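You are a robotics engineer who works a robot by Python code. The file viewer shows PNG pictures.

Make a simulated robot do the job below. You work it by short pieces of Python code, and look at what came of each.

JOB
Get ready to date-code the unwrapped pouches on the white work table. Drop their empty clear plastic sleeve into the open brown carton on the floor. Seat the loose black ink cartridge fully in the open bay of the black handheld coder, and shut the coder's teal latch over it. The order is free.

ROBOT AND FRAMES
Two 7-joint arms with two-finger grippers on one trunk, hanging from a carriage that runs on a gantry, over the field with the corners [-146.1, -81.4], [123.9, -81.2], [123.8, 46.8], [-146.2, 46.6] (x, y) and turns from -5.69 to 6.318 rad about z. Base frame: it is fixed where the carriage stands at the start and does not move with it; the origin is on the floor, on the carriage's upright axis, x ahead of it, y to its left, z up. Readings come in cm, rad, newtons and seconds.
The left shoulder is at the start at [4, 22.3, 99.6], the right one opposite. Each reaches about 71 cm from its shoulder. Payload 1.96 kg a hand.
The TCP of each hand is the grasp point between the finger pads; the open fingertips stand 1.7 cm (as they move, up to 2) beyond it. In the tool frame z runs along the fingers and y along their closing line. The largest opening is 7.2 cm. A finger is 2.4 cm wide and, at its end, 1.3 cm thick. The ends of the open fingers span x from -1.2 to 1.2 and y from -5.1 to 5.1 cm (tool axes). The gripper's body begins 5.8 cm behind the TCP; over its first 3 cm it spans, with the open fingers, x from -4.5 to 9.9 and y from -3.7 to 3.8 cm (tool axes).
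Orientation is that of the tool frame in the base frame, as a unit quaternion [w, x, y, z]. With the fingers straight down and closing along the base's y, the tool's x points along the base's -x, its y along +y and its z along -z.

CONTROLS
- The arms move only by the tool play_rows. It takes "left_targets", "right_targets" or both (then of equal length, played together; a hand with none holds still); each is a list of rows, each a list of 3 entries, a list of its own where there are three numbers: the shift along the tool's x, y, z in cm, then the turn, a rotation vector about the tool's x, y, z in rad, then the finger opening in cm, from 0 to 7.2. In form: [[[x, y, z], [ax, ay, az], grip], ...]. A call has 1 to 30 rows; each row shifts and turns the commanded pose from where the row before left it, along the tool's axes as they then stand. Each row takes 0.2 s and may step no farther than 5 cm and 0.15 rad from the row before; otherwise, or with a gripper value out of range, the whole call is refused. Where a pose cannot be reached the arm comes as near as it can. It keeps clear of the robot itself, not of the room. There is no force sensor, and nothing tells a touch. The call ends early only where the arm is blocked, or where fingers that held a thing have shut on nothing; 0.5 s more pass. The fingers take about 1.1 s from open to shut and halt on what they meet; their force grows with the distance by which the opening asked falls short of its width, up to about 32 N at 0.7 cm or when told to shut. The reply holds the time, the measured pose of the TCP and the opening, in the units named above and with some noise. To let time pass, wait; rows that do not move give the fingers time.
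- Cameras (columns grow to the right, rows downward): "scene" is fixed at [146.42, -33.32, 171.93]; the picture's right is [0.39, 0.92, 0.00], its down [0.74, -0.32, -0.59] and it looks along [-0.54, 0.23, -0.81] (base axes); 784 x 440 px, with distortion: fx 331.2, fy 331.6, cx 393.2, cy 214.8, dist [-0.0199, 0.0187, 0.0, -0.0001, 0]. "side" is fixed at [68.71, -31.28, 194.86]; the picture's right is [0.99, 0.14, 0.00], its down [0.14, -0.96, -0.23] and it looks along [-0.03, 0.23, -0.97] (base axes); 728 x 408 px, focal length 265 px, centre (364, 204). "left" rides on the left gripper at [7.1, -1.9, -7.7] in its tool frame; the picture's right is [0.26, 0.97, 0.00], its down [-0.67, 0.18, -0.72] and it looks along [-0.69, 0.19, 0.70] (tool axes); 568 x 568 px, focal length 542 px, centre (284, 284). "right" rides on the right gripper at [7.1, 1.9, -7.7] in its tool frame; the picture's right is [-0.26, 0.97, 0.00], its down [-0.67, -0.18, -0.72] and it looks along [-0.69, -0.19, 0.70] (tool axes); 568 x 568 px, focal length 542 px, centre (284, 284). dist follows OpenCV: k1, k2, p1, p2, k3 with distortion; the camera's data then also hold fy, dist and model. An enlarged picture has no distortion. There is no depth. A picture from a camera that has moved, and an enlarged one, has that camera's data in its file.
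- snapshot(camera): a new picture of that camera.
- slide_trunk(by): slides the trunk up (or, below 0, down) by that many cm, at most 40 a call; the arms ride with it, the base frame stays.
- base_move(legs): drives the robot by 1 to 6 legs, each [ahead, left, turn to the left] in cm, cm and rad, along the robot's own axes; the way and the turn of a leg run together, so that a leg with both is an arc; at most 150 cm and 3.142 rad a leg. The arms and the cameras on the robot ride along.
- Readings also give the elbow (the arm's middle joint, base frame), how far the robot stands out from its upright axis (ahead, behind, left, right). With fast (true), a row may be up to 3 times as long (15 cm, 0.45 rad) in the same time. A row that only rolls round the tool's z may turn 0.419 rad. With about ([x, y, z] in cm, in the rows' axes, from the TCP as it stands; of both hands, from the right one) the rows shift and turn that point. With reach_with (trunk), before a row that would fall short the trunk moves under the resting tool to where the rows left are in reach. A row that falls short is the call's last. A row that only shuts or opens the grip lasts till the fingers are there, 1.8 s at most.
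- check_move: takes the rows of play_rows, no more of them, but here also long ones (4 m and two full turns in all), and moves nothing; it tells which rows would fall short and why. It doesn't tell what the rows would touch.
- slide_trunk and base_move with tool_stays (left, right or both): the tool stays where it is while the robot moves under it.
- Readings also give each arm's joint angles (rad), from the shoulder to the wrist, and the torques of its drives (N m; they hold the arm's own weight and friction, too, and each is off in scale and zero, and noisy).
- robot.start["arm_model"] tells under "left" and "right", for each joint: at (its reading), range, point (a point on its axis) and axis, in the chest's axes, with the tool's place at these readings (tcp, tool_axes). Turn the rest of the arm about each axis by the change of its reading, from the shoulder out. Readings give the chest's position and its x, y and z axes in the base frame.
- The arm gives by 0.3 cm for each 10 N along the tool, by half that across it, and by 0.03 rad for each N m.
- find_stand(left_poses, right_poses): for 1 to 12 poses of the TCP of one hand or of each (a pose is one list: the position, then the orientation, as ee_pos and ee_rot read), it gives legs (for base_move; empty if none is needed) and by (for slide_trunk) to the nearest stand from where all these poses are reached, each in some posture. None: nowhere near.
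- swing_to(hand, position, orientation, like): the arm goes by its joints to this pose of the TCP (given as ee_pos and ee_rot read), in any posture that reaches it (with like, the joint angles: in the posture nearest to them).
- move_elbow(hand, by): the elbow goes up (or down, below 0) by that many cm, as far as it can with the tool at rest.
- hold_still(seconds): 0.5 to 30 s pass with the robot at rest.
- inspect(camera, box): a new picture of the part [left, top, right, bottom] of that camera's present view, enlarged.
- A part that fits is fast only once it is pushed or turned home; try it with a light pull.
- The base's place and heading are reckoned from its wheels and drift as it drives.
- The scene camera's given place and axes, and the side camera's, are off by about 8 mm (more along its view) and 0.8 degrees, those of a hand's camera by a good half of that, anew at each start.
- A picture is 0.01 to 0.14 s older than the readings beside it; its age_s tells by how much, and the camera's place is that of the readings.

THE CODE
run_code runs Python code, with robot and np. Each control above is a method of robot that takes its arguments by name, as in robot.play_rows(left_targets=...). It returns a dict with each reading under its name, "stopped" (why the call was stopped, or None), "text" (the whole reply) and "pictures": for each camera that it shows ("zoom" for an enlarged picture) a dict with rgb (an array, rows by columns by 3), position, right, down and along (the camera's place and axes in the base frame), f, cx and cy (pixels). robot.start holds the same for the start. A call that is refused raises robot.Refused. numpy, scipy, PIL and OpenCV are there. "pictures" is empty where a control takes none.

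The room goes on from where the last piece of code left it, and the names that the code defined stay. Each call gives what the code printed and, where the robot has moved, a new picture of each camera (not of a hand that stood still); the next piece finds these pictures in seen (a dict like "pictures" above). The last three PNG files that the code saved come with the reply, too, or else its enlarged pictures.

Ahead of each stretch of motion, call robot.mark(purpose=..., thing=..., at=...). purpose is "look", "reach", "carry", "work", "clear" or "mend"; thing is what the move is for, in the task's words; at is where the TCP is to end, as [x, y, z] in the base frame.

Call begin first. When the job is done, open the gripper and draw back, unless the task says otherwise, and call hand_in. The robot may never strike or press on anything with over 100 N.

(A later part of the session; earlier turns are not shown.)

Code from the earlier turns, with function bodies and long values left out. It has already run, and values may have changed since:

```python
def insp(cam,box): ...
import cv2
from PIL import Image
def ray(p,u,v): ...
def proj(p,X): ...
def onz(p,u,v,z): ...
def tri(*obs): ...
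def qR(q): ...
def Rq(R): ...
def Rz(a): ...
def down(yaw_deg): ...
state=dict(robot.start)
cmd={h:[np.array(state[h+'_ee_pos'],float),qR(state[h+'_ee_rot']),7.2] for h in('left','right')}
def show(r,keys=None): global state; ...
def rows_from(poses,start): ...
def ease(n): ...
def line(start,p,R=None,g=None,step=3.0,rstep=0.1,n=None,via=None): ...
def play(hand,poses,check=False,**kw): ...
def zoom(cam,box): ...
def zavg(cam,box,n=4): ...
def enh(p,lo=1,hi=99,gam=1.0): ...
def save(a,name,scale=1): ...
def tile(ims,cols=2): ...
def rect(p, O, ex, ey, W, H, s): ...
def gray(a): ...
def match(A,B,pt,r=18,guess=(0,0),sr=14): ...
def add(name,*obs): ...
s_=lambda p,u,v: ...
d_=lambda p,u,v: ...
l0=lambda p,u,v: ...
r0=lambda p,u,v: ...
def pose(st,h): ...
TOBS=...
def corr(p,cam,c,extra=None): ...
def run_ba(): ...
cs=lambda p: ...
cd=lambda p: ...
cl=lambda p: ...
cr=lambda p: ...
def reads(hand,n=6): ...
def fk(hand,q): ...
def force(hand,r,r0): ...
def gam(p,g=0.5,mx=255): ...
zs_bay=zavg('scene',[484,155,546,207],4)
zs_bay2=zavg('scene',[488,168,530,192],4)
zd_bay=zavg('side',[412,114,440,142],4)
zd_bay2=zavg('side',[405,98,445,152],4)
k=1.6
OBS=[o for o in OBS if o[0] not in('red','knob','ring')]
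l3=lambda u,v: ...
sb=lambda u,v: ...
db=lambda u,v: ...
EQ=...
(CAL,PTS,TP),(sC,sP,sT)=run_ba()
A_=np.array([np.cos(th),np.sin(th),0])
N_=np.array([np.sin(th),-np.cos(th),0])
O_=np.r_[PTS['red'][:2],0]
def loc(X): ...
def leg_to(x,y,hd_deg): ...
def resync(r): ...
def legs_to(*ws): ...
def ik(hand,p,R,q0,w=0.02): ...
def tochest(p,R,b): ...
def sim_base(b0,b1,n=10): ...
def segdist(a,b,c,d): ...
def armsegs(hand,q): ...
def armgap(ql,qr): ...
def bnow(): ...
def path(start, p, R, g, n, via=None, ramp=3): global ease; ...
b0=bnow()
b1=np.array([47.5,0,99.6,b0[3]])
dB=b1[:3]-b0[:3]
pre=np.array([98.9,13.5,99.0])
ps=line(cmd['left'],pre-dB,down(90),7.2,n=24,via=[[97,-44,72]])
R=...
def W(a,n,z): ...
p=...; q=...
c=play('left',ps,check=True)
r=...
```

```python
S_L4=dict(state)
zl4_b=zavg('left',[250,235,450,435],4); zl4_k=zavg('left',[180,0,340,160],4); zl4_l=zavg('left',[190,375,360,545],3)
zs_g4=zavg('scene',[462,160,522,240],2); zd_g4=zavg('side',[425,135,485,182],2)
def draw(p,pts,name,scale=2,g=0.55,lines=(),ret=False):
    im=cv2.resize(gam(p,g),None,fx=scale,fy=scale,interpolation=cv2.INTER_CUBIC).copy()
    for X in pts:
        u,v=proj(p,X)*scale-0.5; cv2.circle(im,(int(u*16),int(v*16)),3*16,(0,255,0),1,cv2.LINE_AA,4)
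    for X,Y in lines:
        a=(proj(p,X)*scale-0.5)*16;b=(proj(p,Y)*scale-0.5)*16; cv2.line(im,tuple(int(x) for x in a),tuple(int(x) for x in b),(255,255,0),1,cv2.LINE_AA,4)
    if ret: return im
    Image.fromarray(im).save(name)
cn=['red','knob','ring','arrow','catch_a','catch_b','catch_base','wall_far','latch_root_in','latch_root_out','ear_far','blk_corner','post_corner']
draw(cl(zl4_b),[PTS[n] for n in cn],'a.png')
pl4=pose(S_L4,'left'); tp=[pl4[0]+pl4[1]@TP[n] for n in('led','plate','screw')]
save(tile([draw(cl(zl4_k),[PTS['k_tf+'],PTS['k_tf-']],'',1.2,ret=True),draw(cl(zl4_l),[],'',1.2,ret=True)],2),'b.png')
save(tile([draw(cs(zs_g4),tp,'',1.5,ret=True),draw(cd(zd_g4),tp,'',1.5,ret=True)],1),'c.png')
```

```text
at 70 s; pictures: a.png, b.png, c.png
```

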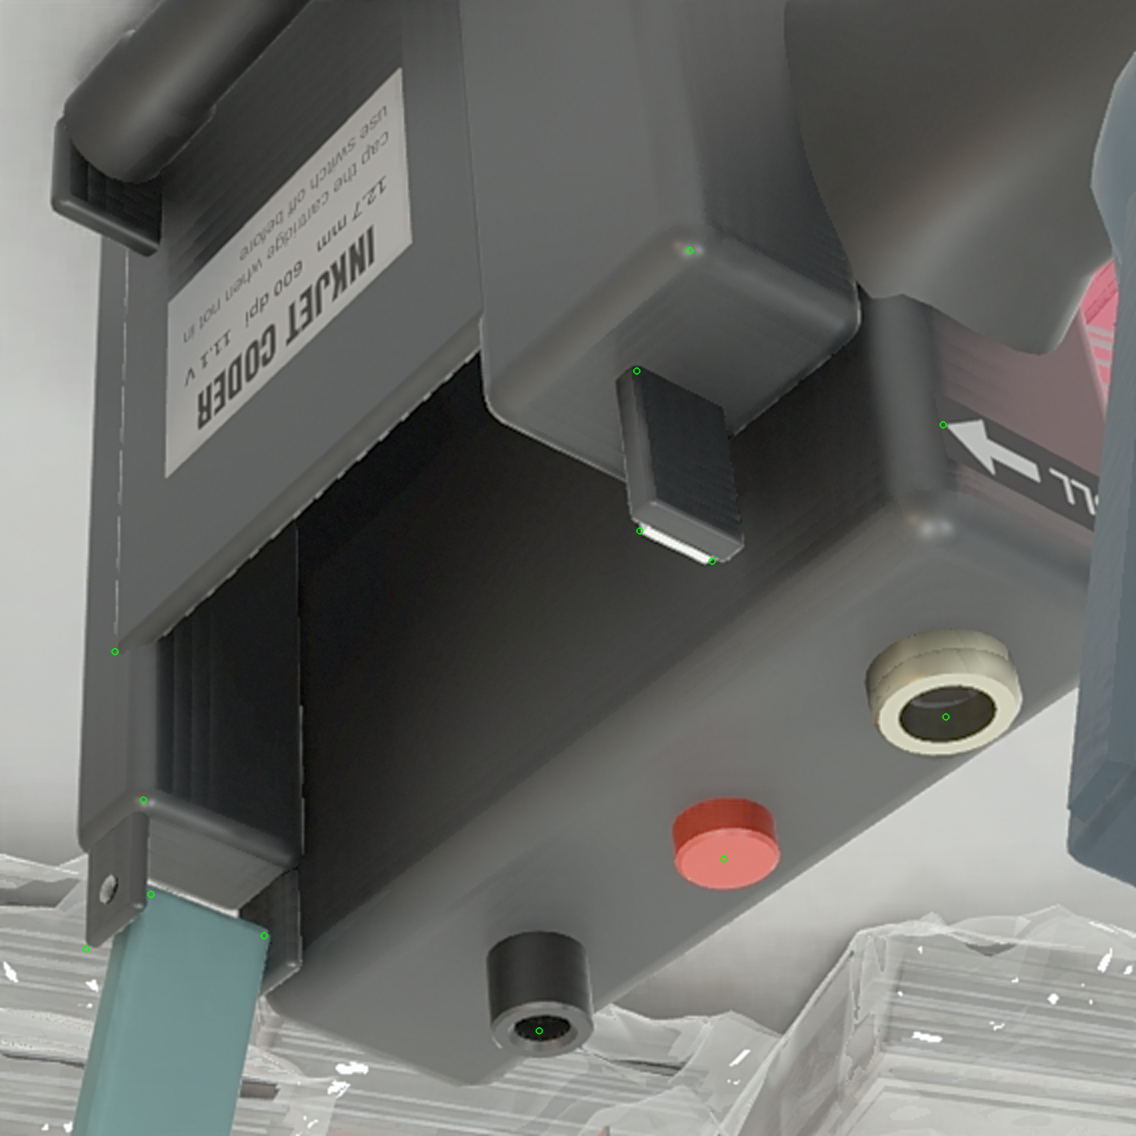

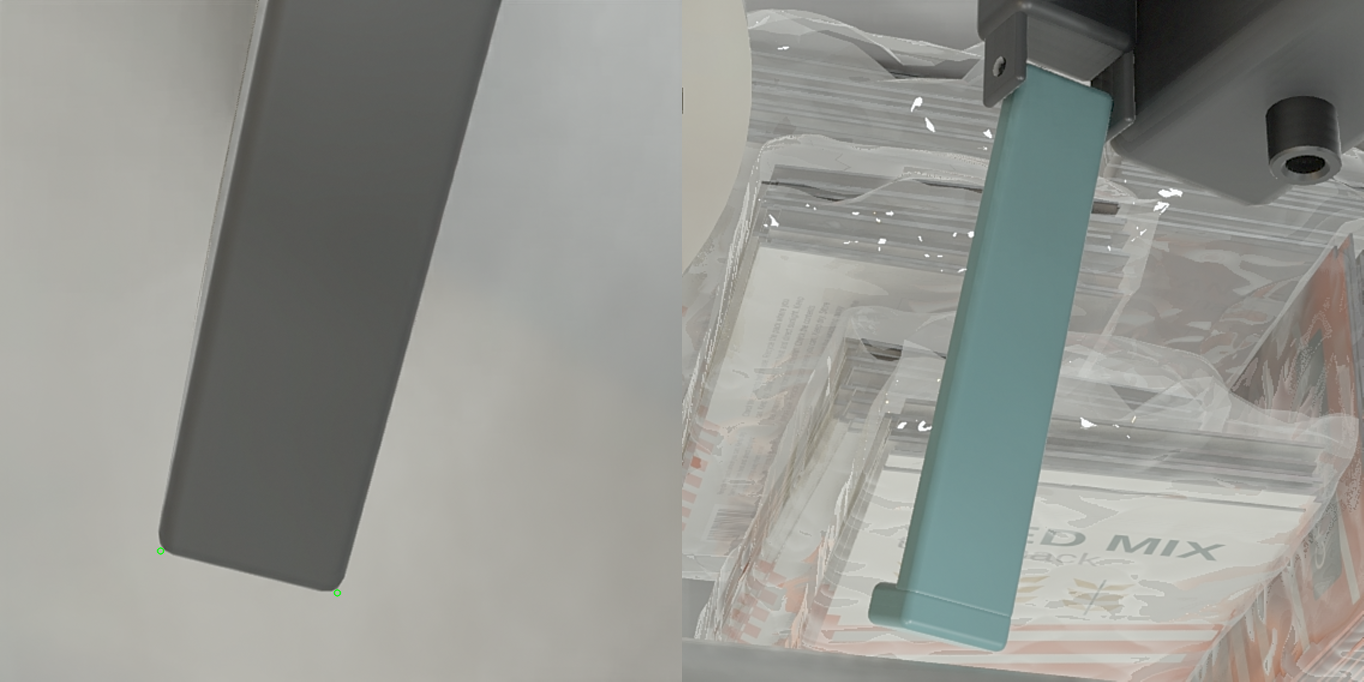

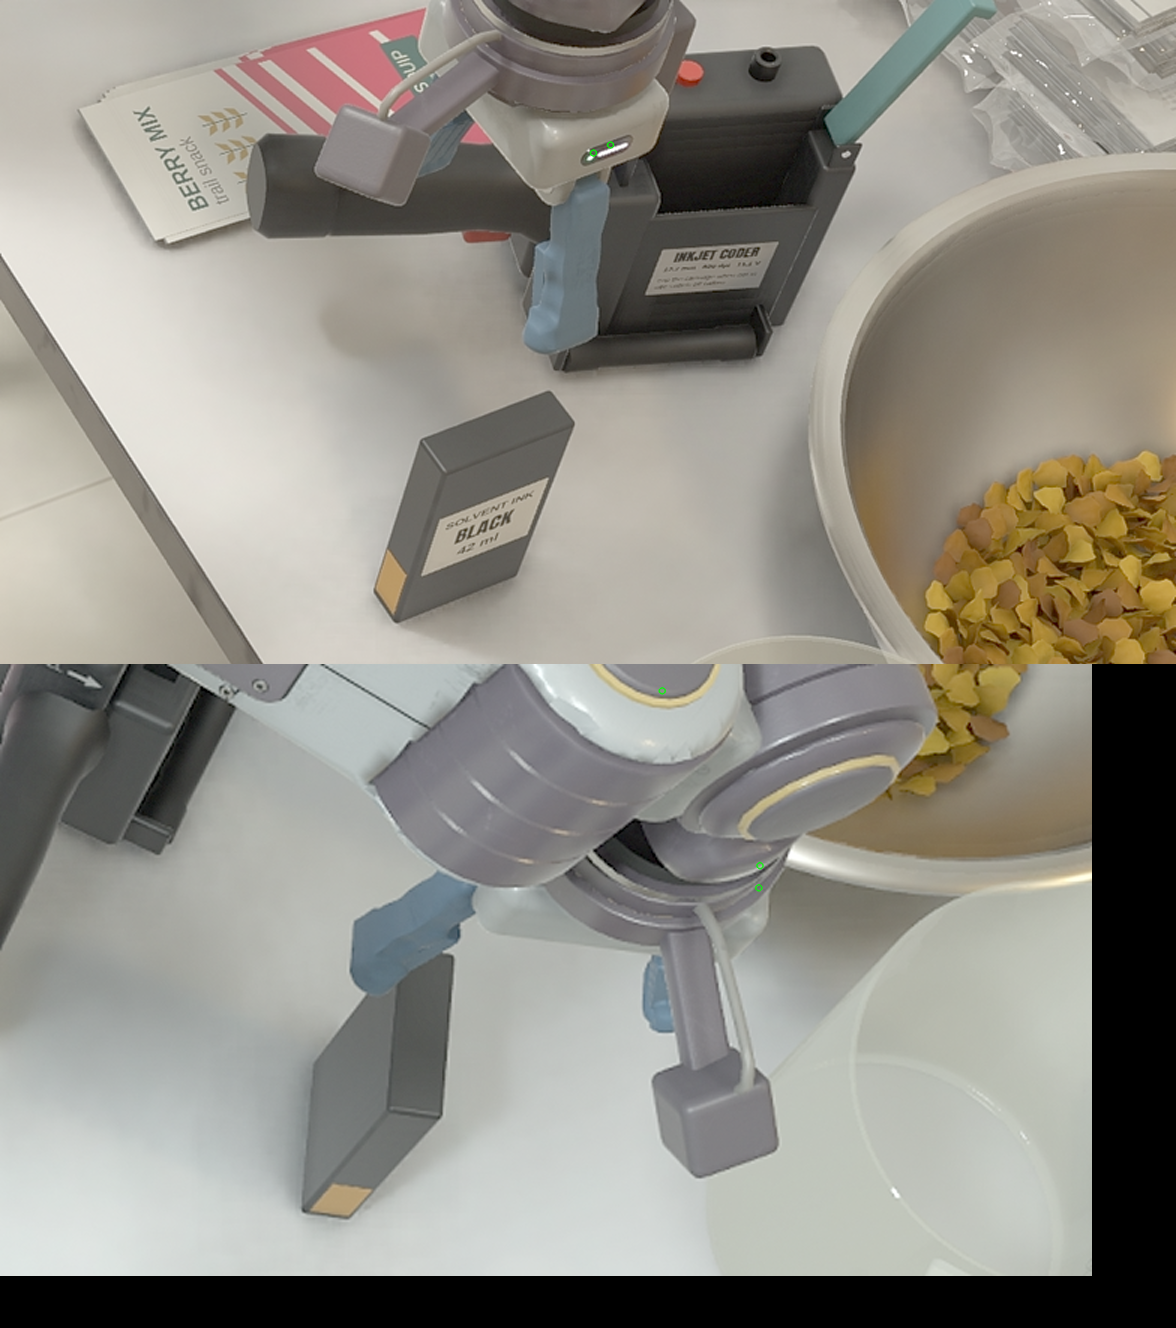

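```python
l4=lambda u,v:('left','L4',zl4_b,u/2,v/2); l4l=lambda u,v:('left','L4',zl4_l,(u-682)/1.2,v/1.2)
for n,uv in dict(red=(727,858),knob=(543,1028),ring=(948,714),arrow=(945,424),catch_a=(711,561),catch_b=(641,526),catch_base=(635,367),wall_far=(118,650),latch_root_in=(268,932)).items(): add(n,l4(*uv))
add('lab_tl',l4(412,243),sb(427,606)); add('lab_tr',l4(166,478),sb(774,580)); add('pin',l4(108,889),sb(976,320))
add('k_tf+',('left','L4',zl4_k,157/1.2,551/1.2)); add('k_tf-',('left','L4',zl4_k,341/1.2,594/1.2))
add('lt_in',l4l(1010,618),s_(zs_bay,920/1.6,32/1.6),d_(zd_bay2,762/1.6,52/1.6))
add('lt_out',l4l(908,594),s_(zs_bay,945/1.6,72/1.6),d_(zd_bay2,807/1.6,71/1.6))
add('ltab_out',l4l(872,620),s_(zs_bay,984/1.6,80/1.6),d_(zd_bay2,816/1.6,54/1.6))
TOBS.append(('plate',pl4,'scene',zs_g4,607/1.5,150/1.5))
EQ+=[('lab_tl','lab_tr',2,.02)]
(CAL,PTS,TP),(sC,sP,sT)=run_ba()
for kk in ('scene','side','left','L4'): print(kk,CAL[kk][:3],np.degrees(CAL[kk][3:]))
d=PTS['knob']-PTS['ring']+PTS['scr_br']-PTS['scr_bl']+PTS['lab_tr']-PTS['lab_tl']; th=np.arctan2(d[1],d[0]); print(np.degrees(th))
A_=np.array([np.cos(th),np.sin(th),0]); N_=np.array([np.sin(th),-np.cos(th),0]); O_=np.r_[PTS['red'][:2],0]
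for n in cn+['lab_tl','lab_tr','pin','lt_in','lt_out','ltab_out','scr_br','scr_bl']: print(n,PTS[n],loc(PTS[n]))
for n in PTS:
    if n.startswith('k_'): print(n,PTS[n],sP[n])
c4=corr(zl4_b,'left',CAL['left'],CAL['L4'])
def onplane(p,u,v,X0,nrm):
    o,d=ray(p,u,v); return o+d*((X0-o)@nrm)/(d@nrm)
zw=PTS['wall_far'][2]; zb=PTS['catch_base'][2]
print('wall inner',loc(onz(c4,160/2,638/2,zw)),loc(onz(c4,478/2,352/2,zw)),loc(onz(cs(zs_bay2),600/k,486/k,zw)),loc(onz(cd(zd_bay),690/k,380/k,zw)))
print('block far edge',loc(onz(c4,497/2,420/2,zb-.1)),loc(onz(c4,622/2,482/2,zb-.1)),loc(onz(cs(zs_bay2),405/k,390/k,zb-.1)))
print('junction',tri((c4,299/2,600/2),(cs(zs_bay2),790/k,400/k)),loc(onplane(c4,299/2,700/2,W(0,1.85,0),N_)),loc(onplane(cs(zs_bay2),790/k,400/k,W(0,1.85,0),N_)))
print(TP)
```

```text
cost 59.3440276599263 [('arrow', 'd', array([-0.37,  1.91])), ('latch_root_in', 's', array([-0.28, -1.82])), ('latch_root_in', 'd', array([1.87, 0.34])), ('latch_root_out', 's', array([-0.02,  1.84])), ('lt_in', 'd', array([-3.86,  0.47])), ('lt_out', 's', array([0.63, 5.82])), ('lt_out', 'd', array([-3.12,  0.73]))]
scene [-0.4   0.11  1.37] [-0.08 -0.21  0.69]
side [0.24 0.29 0.07] [-0.48  0.4  -0.25]
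left [-0.08  0.15  1.15] [ 0.03 -0.21 -0.14]
L4 [ 0.    0.02 -0.01] [-0.05 -0.04  0.02]
71.26743230330104
red [87.17 33.04 87.46] [ 0.    0.   87.46]
knob [88.19 36.08 87.98] [ 3.21 -0.01 87.98]
ring [86.08 29.93 87.55] [-3.3  -0.03 87.55]
arrow [86.93 27.58 85.83] [-5.25  1.52 85.83]
catch_a [88.72 29.42 86.53] [-2.93  2.63 86.53]
catch_b [89.59 29.17 86.52] [-2.89  3.53 86.52]
catch_base [89.58 28.82 84.66] [-3.22  3.64 84.66]
wall_far [93.11 36.62 83.3 ] [ 5.3   4.47 83.3 ]
latch_root_in [91.04 37.32 86.49] [ 5.29  2.29 86.49]
latch_root_out [92.54 36.83 86.5 ] [ 5.31  3.87 86.5 ]
ear_far [93.13 37.47 86.94] [ 6.11  4.22 86.94]
blk_corner [89.59 27.27 84.42] [-4.69  4.15 84.42]
post_corner [92.74 36.5  85.45] [ 5.06  4.16 85.45]
lab_tl [91.24 30.74 81.44] [-0.87  4.59 81.44]
lab_tr [92.85 35.49 81.44] [ 4.14  4.59 81.44]
pin [93.1  36.87 86.55] [ 5.53  4.38 86.55]
lt_in [91.8  40.43 93.88] [ 8.48  2.01 93.88]
lt_out [93.49 39.88 93.92] [ 8.5   3.79 93.92]
ltab_out [93.87 40.59 94.07] [ 9.3   3.92 94.07]
scr_br [86.88 37.91 79.42] [ 4.52 -1.84 79.42]
scr_bl [84.38 30.49 79.42] [-3.31 -1.82 79.42]
k_bn+ [99.76 13.84 74.97] [0.08 0.08 0.19]
k_bn- [97.98 13.84 74.97] [0.08 0.08 0.19]
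k_tf+ [99.81 19.66 85.65] [0.07 0.08 0.2 ]
k_tf- [97.95 19.72 85.5 ] [0.07 0.08 0.19]
k_tn+ [99.76 13.84 85.6 ] [0.07 0.08 0.19]
k_tn- [97.98 13.85 85.54] [0.07 0.07 0.19]
wall inner [ 4.83  4.18 83.3 ] [-1.37  4.17 83.3 ] [ 1.24  4.17 83.3 ] [ 1.26  4.11 83.3 ]
block far edge [-1.68  4.24 84.56] [-1.66  2.51 84.56] [-1.6   3.23 84.56]
junction (array([90.43, 37.43, 81.57]), array([0.22, 0.22])) [ 5.18  1.85 83.02] [ 5.01  1.85 82.11]
{'led': array([ 0.63, -3.8 , -7.13]), 'plate': array([ 0.01, -3.77, -7.17]), 'screw': array([-3.57, -0.  , -9.52]), 'tip45': array([ 0.07, -3.74,  1.61])}
at 70 s; pictures: none, as the robot has not moved
```

```python
robot.mark(purpose='reach',thing='black ink cartridge',at=[98.87,16.77,85.4])
r=play('left',line(cmd['left'],[98.87,16.77,85.4],down(90),4.0,n=9,via=[[98.87,16.77,94]]))
L5=zavg('left',[0,0,568,568],3); S_L5=dict(state)
zs_5=zavg('scene',[450,185,515,240],2); zd_5=zavg('side',[422,145,472,184],2)
def boxlines(c,R,h):
    V={s:np.array(c)+R@(np.array(s)*h) for s in [(i,j,k) for i in(-1,1) for j in(-1,1) for k in(-1,1)]}
    return [(V[a],V[b]) for a in V for b in V if a<b and sum(x!=y for x,y in zip(a,b))==1]
HK=np.array([3.0,0.93,5.37]); KC=np.array([98.87,16.77,80.27])
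bl=boxlines(KC,down(90),HK)
p5=pose(S_L5,'left'); axl=[(p5[0]+p5[1]@[-1.2,0,1.2],p5[0]+p5[1]@[1.2,0,1.2]),(p5[0]+p5[1]@[0,-3.5,1.2],p5[0]+p5[1]@[0,3.5,1.2])]
draw(cl(L5),[],'a.png',1.6,lines=bl)
save(tile([draw(cs(zs_5),[p5[0]+p5[1]@TP['plate']],'',1.5,ret=True,lines=bl),draw(cd(zd_5),[],'',1.5,ret=True,lines=bl)],1),'b.png')
```

```text
t 71.9 stopped: None
   left_ee_pos [98.92, 16.83, 85.35]
   left_ee_rot [0.001, 0.707, -0.707, -0.001]
   left_gripper_width 3.99
   left_joint angles [2.372, 0.353, 0.309, 1.452, 0.728, -0.833, 1.236]
   left_joint torques [10.48, -2.04, 2.63, -5.96, -0.17, -0.02, 0.14]
   left_elbow [76.82, 23.58, 115.17]
   left joints allow a turn about the tool's z of [5.411, -2.094]
   robot x, y, heading [47.0, -0.02, -0.26]
   chest position [46.95, 0.1, 99.68]
   err [ 0.05  0.06 -0.05] rot err [0.0, 0.0028, 0.0]
at 72 s; pictures: scene, left, side, a.png, b.png
```

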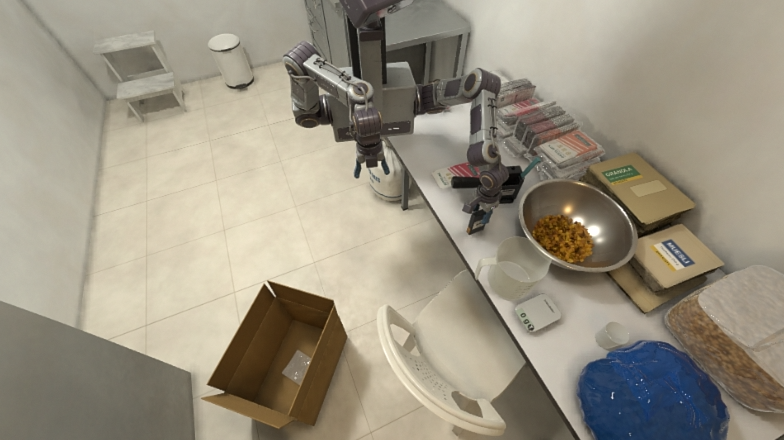

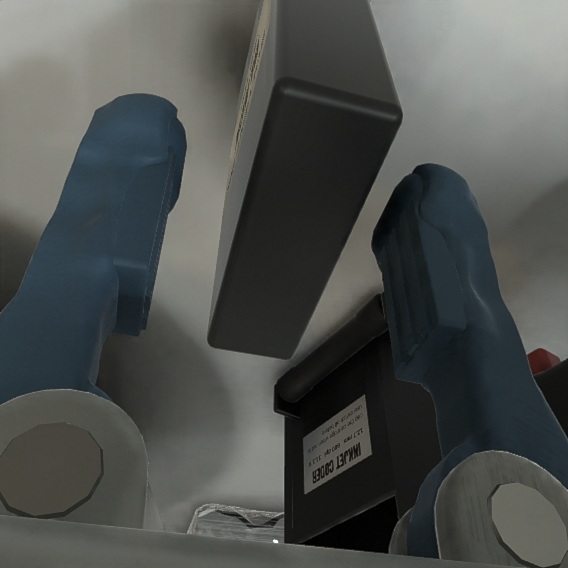

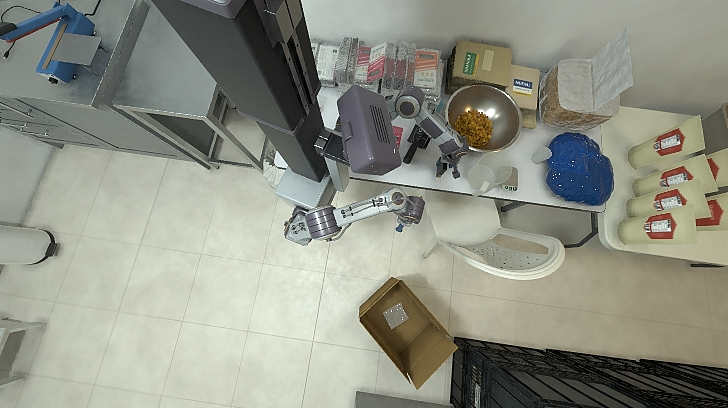

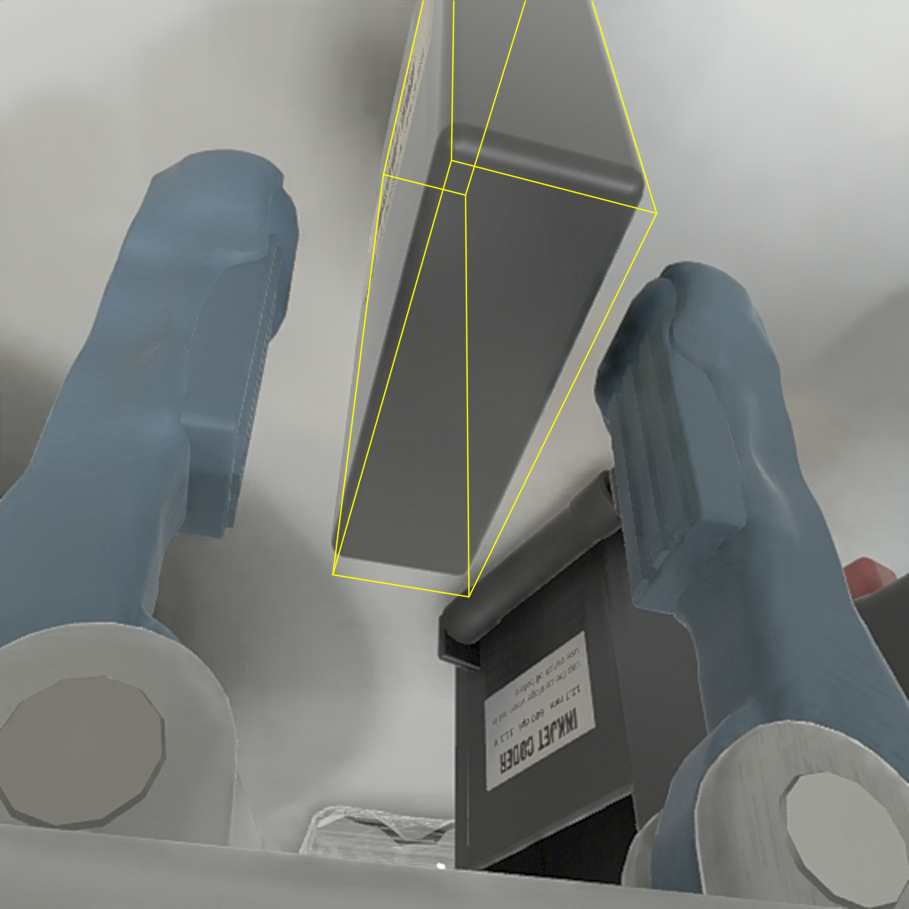

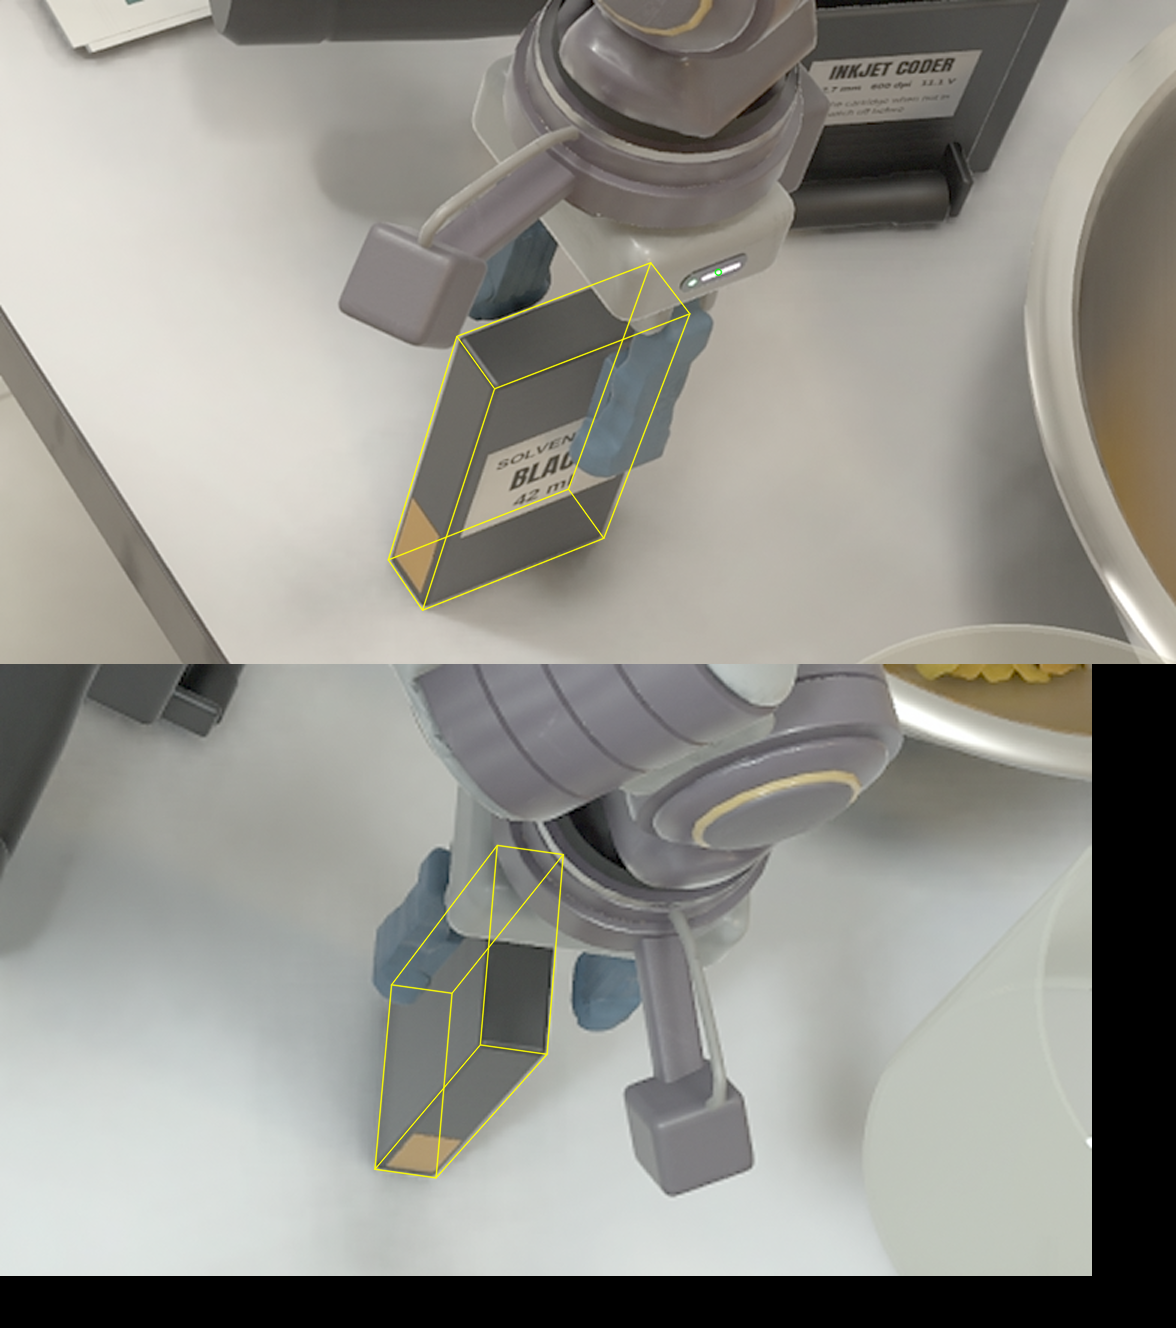

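```python
l5=lambda u,v:('left','L5',L5,u/1.6,v/1.6)
add('k_tn+',l5(445,133));add('k_tn-',l5(646,181));add('k_tf+',l5(330,555));add('k_tf-',l5(463,577));add('lab_tl',l5(595,727));add('lab_tr',l5(487,792))
TOBS+= [('plate',p5,'scene',zs_5,714/1.5,272/1.5),('led',p5,'scene',zs_5,692/1.5,282/1.5)]
OBS=[o for o in OBS if not(o[0] in('lt_in','lt_out') and o[1]=='scene')]
(CAL,PTS,TP),(sC,sP,sT)=run_ba()
for kk in ('scene','side','left','L4','L5'): print(kk,CAL[kk][:3],np.degrees(CAL[kk][3:]))
def setframe():
    global th,A_,N_,O_
    d=PTS['knob']-PTS['ring']+PTS['scr_br']-PTS['scr_bl']+PTS['lab_tr']-PTS['lab_tl']; th=np.arctan2(d[1],d[0]); print(np.degrees(th))
    A_=np.array([np.cos(th),np.sin(th),0]); N_=np.array([np.sin(th),-np.cos(th),0]); O_=np.r_[PTS['red'][:2],0]
setframe()
for n in ['red','catch_a','catch_b','pin','wall_far','lt_in','lt_out','ltab_out']: print(n,PTS[n],loc(PTS[n]))
for n in PTS:
    if n.startswith('k_'): print(n,PTS[n],sP[n])
kc=np.mean([PTS[n] for n in('k_tn+','k_tn-','k_tf+','k_tf-')],0); print(kc,TP)
if abs(kc[0]-98.9)<0.2 and abs(kc[1]-16.8)<0.4:
    base=dict(state); p,R,g=cmd['left']
    r=play('left',[(p,R,0.0)]); print(force('left',r,base))
    L6=zavg('left',[0,0,568,568],3); S_L6=dict(state); zs_6=zavg('scene',[450,185,515,240],2); zd_6=zavg('side',[422,145,472,184],2)
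    save(tile([gam(L5),gam(L6)],2),'a.png',1.3); save(tile([np.abs(zs_6['rgb']-zs_5['rgb'])*4,np.abs(zd_6['rgb']-zd_5['rgb'])*4],1),'b.png',1.2)
```

```text
cost 59.72689089145921 [('packstripe', 's', array([ 1.88, -0.21])), ('latch_root_out', 's', array([0.02, 2.13])), ('lt_in', 'd', array([-3.97,  0.77])), ('lt_out', 'd', array([-3.27,  0.63]))]
scene [-0.44  0.02  1.28] [-0.14 -0.18  0.7 ]
side [0.05 0.23 0.03] [-0.52  0.5  -0.24]
left [-0.1   0.31  1.19] [ 0.18 -0.22 -0.15]
L4 [-0.02 -0.03 -0.04] [ 0.01 -0.06  0.04]
L5 [0.02 0.07 0.04] [-0.02 -0.01  0.01]
71.30264245365125
red [87.23 33.06 87.45] [ 0.    0.   87.45]
catch_a [88.78 29.43 86.54] [-2.94  2.64 86.54]
catch_b [89.65 29.17 86.53] [-2.91  3.54 86.53]
pin [93.14 36.9  86.52] [ 5.54  4.37 86.52]
wall_far [93.17 36.63 83.3 ] [ 5.29  4.49 83.3 ]
lt_in [91.86 40.45 93.85] [ 8.49  2.02 93.85]
lt_out [93.55 39.94 93.86] [ 8.55  3.78 93.86]
ltab_out [93.92 40.63 94.04] [ 9.32  3.91 94.04]
k_bn+ [99.83 13.82 75.  ] [0.07 0.07 0.19]
k_bn- [98.04 13.81 75.02] [0.07 0.07 0.19]
k_tf+ [99.85 19.7  85.64] [0.06 0.07 0.18]
k_tf- [98.01 19.71 85.59] [0.06 0.07 0.18]
k_tn+ [99.84 13.81 85.62] [0.07 0.07 0.19]
k_tn- [98.04 13.81 85.56] [0.07 0.07 0.18]
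[98.94 16.76 85.6 ] {'led': array([ 0.65, -3.74, -7.05]), 'plate': array([ 0.01, -3.74, -7.13]), 'screw': array([-3.61,  0.  , -9.51]), 'tip45': array([ 0.04, -3.72,  1.65])}
t 72.8 stopped: None
   left_ee_pos [98.94, 16.82, 85.33]
   left_ee_rot [0.0, 0.707, -0.707, 0.0]
   left_gripper_width 1.9
   left_joint angles [2.372, 0.353, 0.309, 1.452, 0.728, -0.833, 1.236]
   left_joint torques [11.04, -2.23, 2.53, -6.28, -0.05, -0.08, 0.1]
   left_elbow [76.82, 23.58, 115.17]
   left joints allow a turn about the tool's z of [5.411, -2.094]
   robot x, y, heading [47.0, -0.02, -0.26]
   chest position [46.95, 0.1, 99.68]
   err [ 0.07  0.05 -0.07] rot err [-0.0, -0.0, 0.0]
[-0.49  0.52  1.76]
at 73 s; pictures: scene, left, side, a.png, b.png
```

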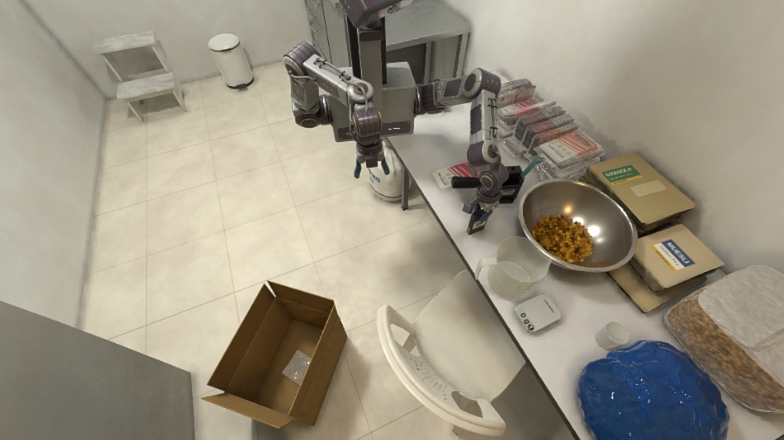

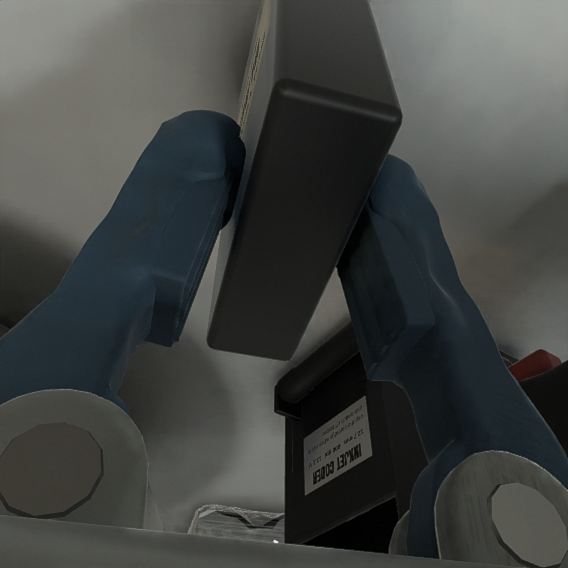

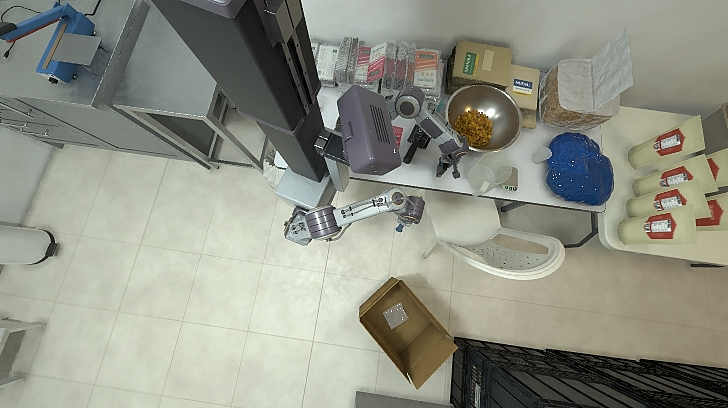

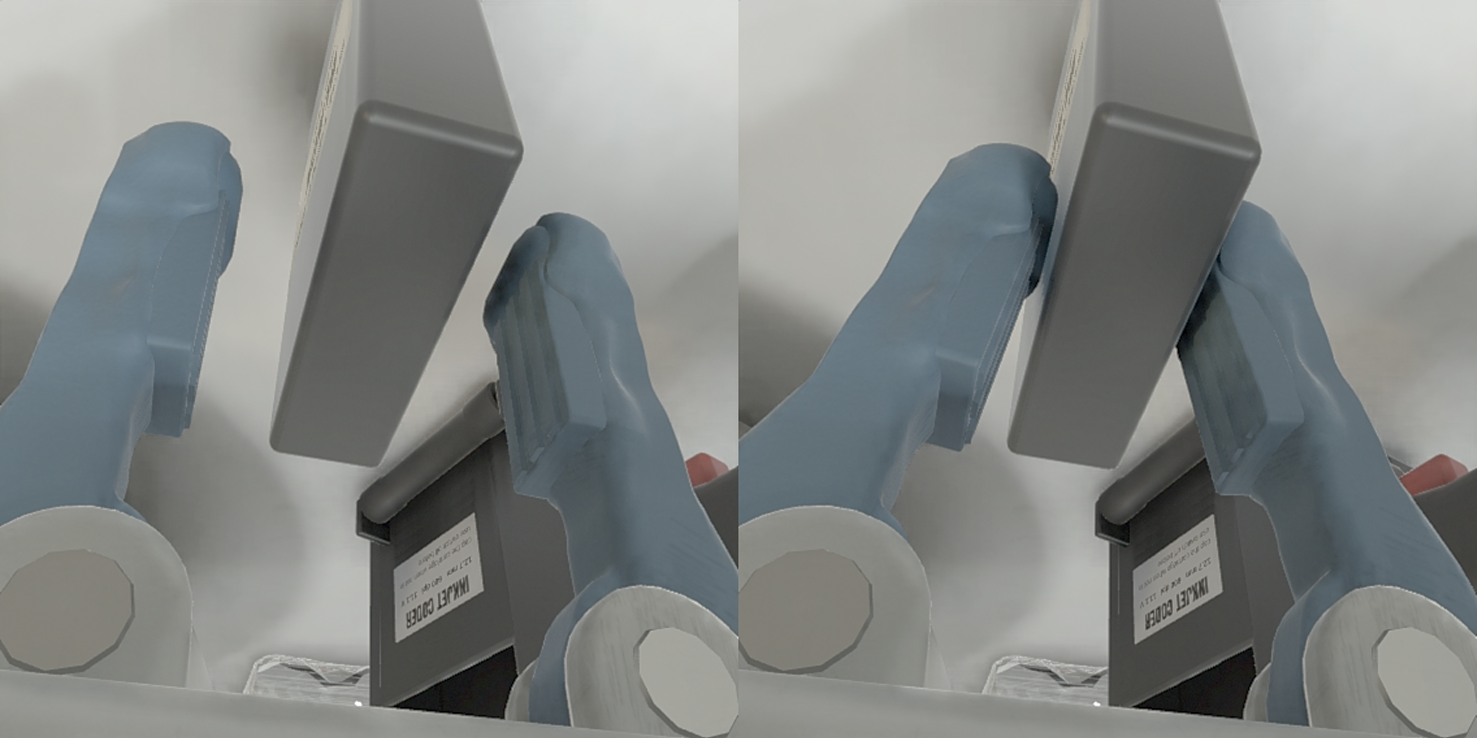

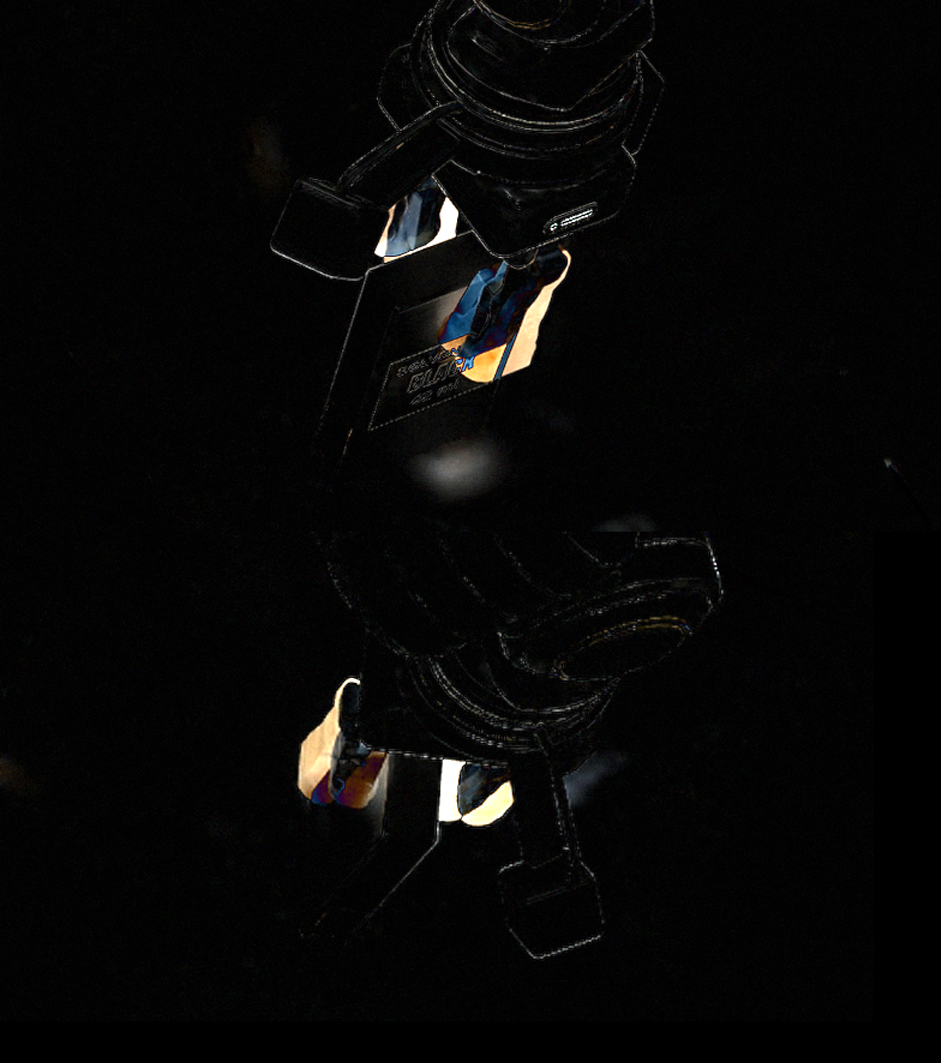

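```python
YAW=np.degrees(th)
tgt=W(1.66,3.08,98.2)-np.array([.05,.05,0])
ps=line(cmd['left'],tgt,down(YAW),0.0,n=14,via=[[98.87,16.77,97],[97,21,101]])
print(np.array([loc(p) for p,_,_ in ps]))
c=play('left',ps+line(ps[-1],W(1.66,3.08,89.3),n=4),check=True)
if 'every row is in reach' in c['text']:
    robot.mark(purpose='carry',thing='black ink cartridge',at=[float(x) for x in W(1.66,3.08,89.4)])
    r=play('left',ps)
    L7=zavg('left',[0,0,568,568],3); S_L7=dict(state); zs_7=zavg('scene',[478,135,550,200],3); zd_7=zavg('side',[405,105,455,150],2)
    p7=pose(S_L7,'left'); print(loc(p7[0]))
    def cartlines(pp): return boxlines(pp[0]+pp[1]@[0.065,0,5.05],pp[1],HK)
    def baylines(z=84.6): return boxlines(W(1.6,3.08,z),down(YAW),np.array([3.2,1.07,0.001]))
    draw(cl(L7),[PTS[n] for n in cn],'a.png',2,lines=cartlines(p7)+baylines())
    draw(cs(zs_7),[p7[0]+p7[1]@TP['plate']],'b.png',1.8,lines=cartlines(p7)+baylines())
    draw(cd(zd_7),[],'c.png',1.6,lines=cartlines(p7)+baylines())
```

```text
[[-11.69  16.24  86.37]
 [-11.64  16.2   87.81]
 [-11.5   16.07  89.64]
 [-11.21  15.79  91.77]
 [-10.62  15.23  94.02]
 [ -9.6   14.25  96.15]
 [ -8.12  12.8   97.76]
 [ -6.36  11.06  98.67]
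 [ -4.56   9.27  99.02]
 [ -2.87   7.57  99.03]
 [ -1.35   6.04  98.86]
 [ -0.07   4.74  98.62]
 [  0.93   3.73  98.38]
 [  1.6    3.05  98.2 ]]
every row is in reach
t 76.1 stopped: None
   left_ee_pos [90.6, 33.67, 98.13]
   left_ee_rot [-0.003, -0.584, 0.812, -0.002]
   left_gripper_width 1.9
   left_joint angles [2.957, 0.372, -0.283, 1.627, 0.726, -1.121, 0.471]
   left_joint torques [6.39, -8.5, 1.82, -7.43, 0.06, -0.06, 0.09]
   left_elbow [66.12, 28.84, 122.88]
   left joints allow a turn about the tool's z of [4.538, -2.793]
   robot x, y, heading [47.0, -0.02, -0.26]
   chest position [46.95, 0.09, 99.68]
   err [-0.03  0.08 -0.07] rot err [-0.0067, 0.0025, 0.0025]
[ 1.66  3.   98.13]
at 76 s; pictures: scene, left, side, a.png, b.png, c.png
```

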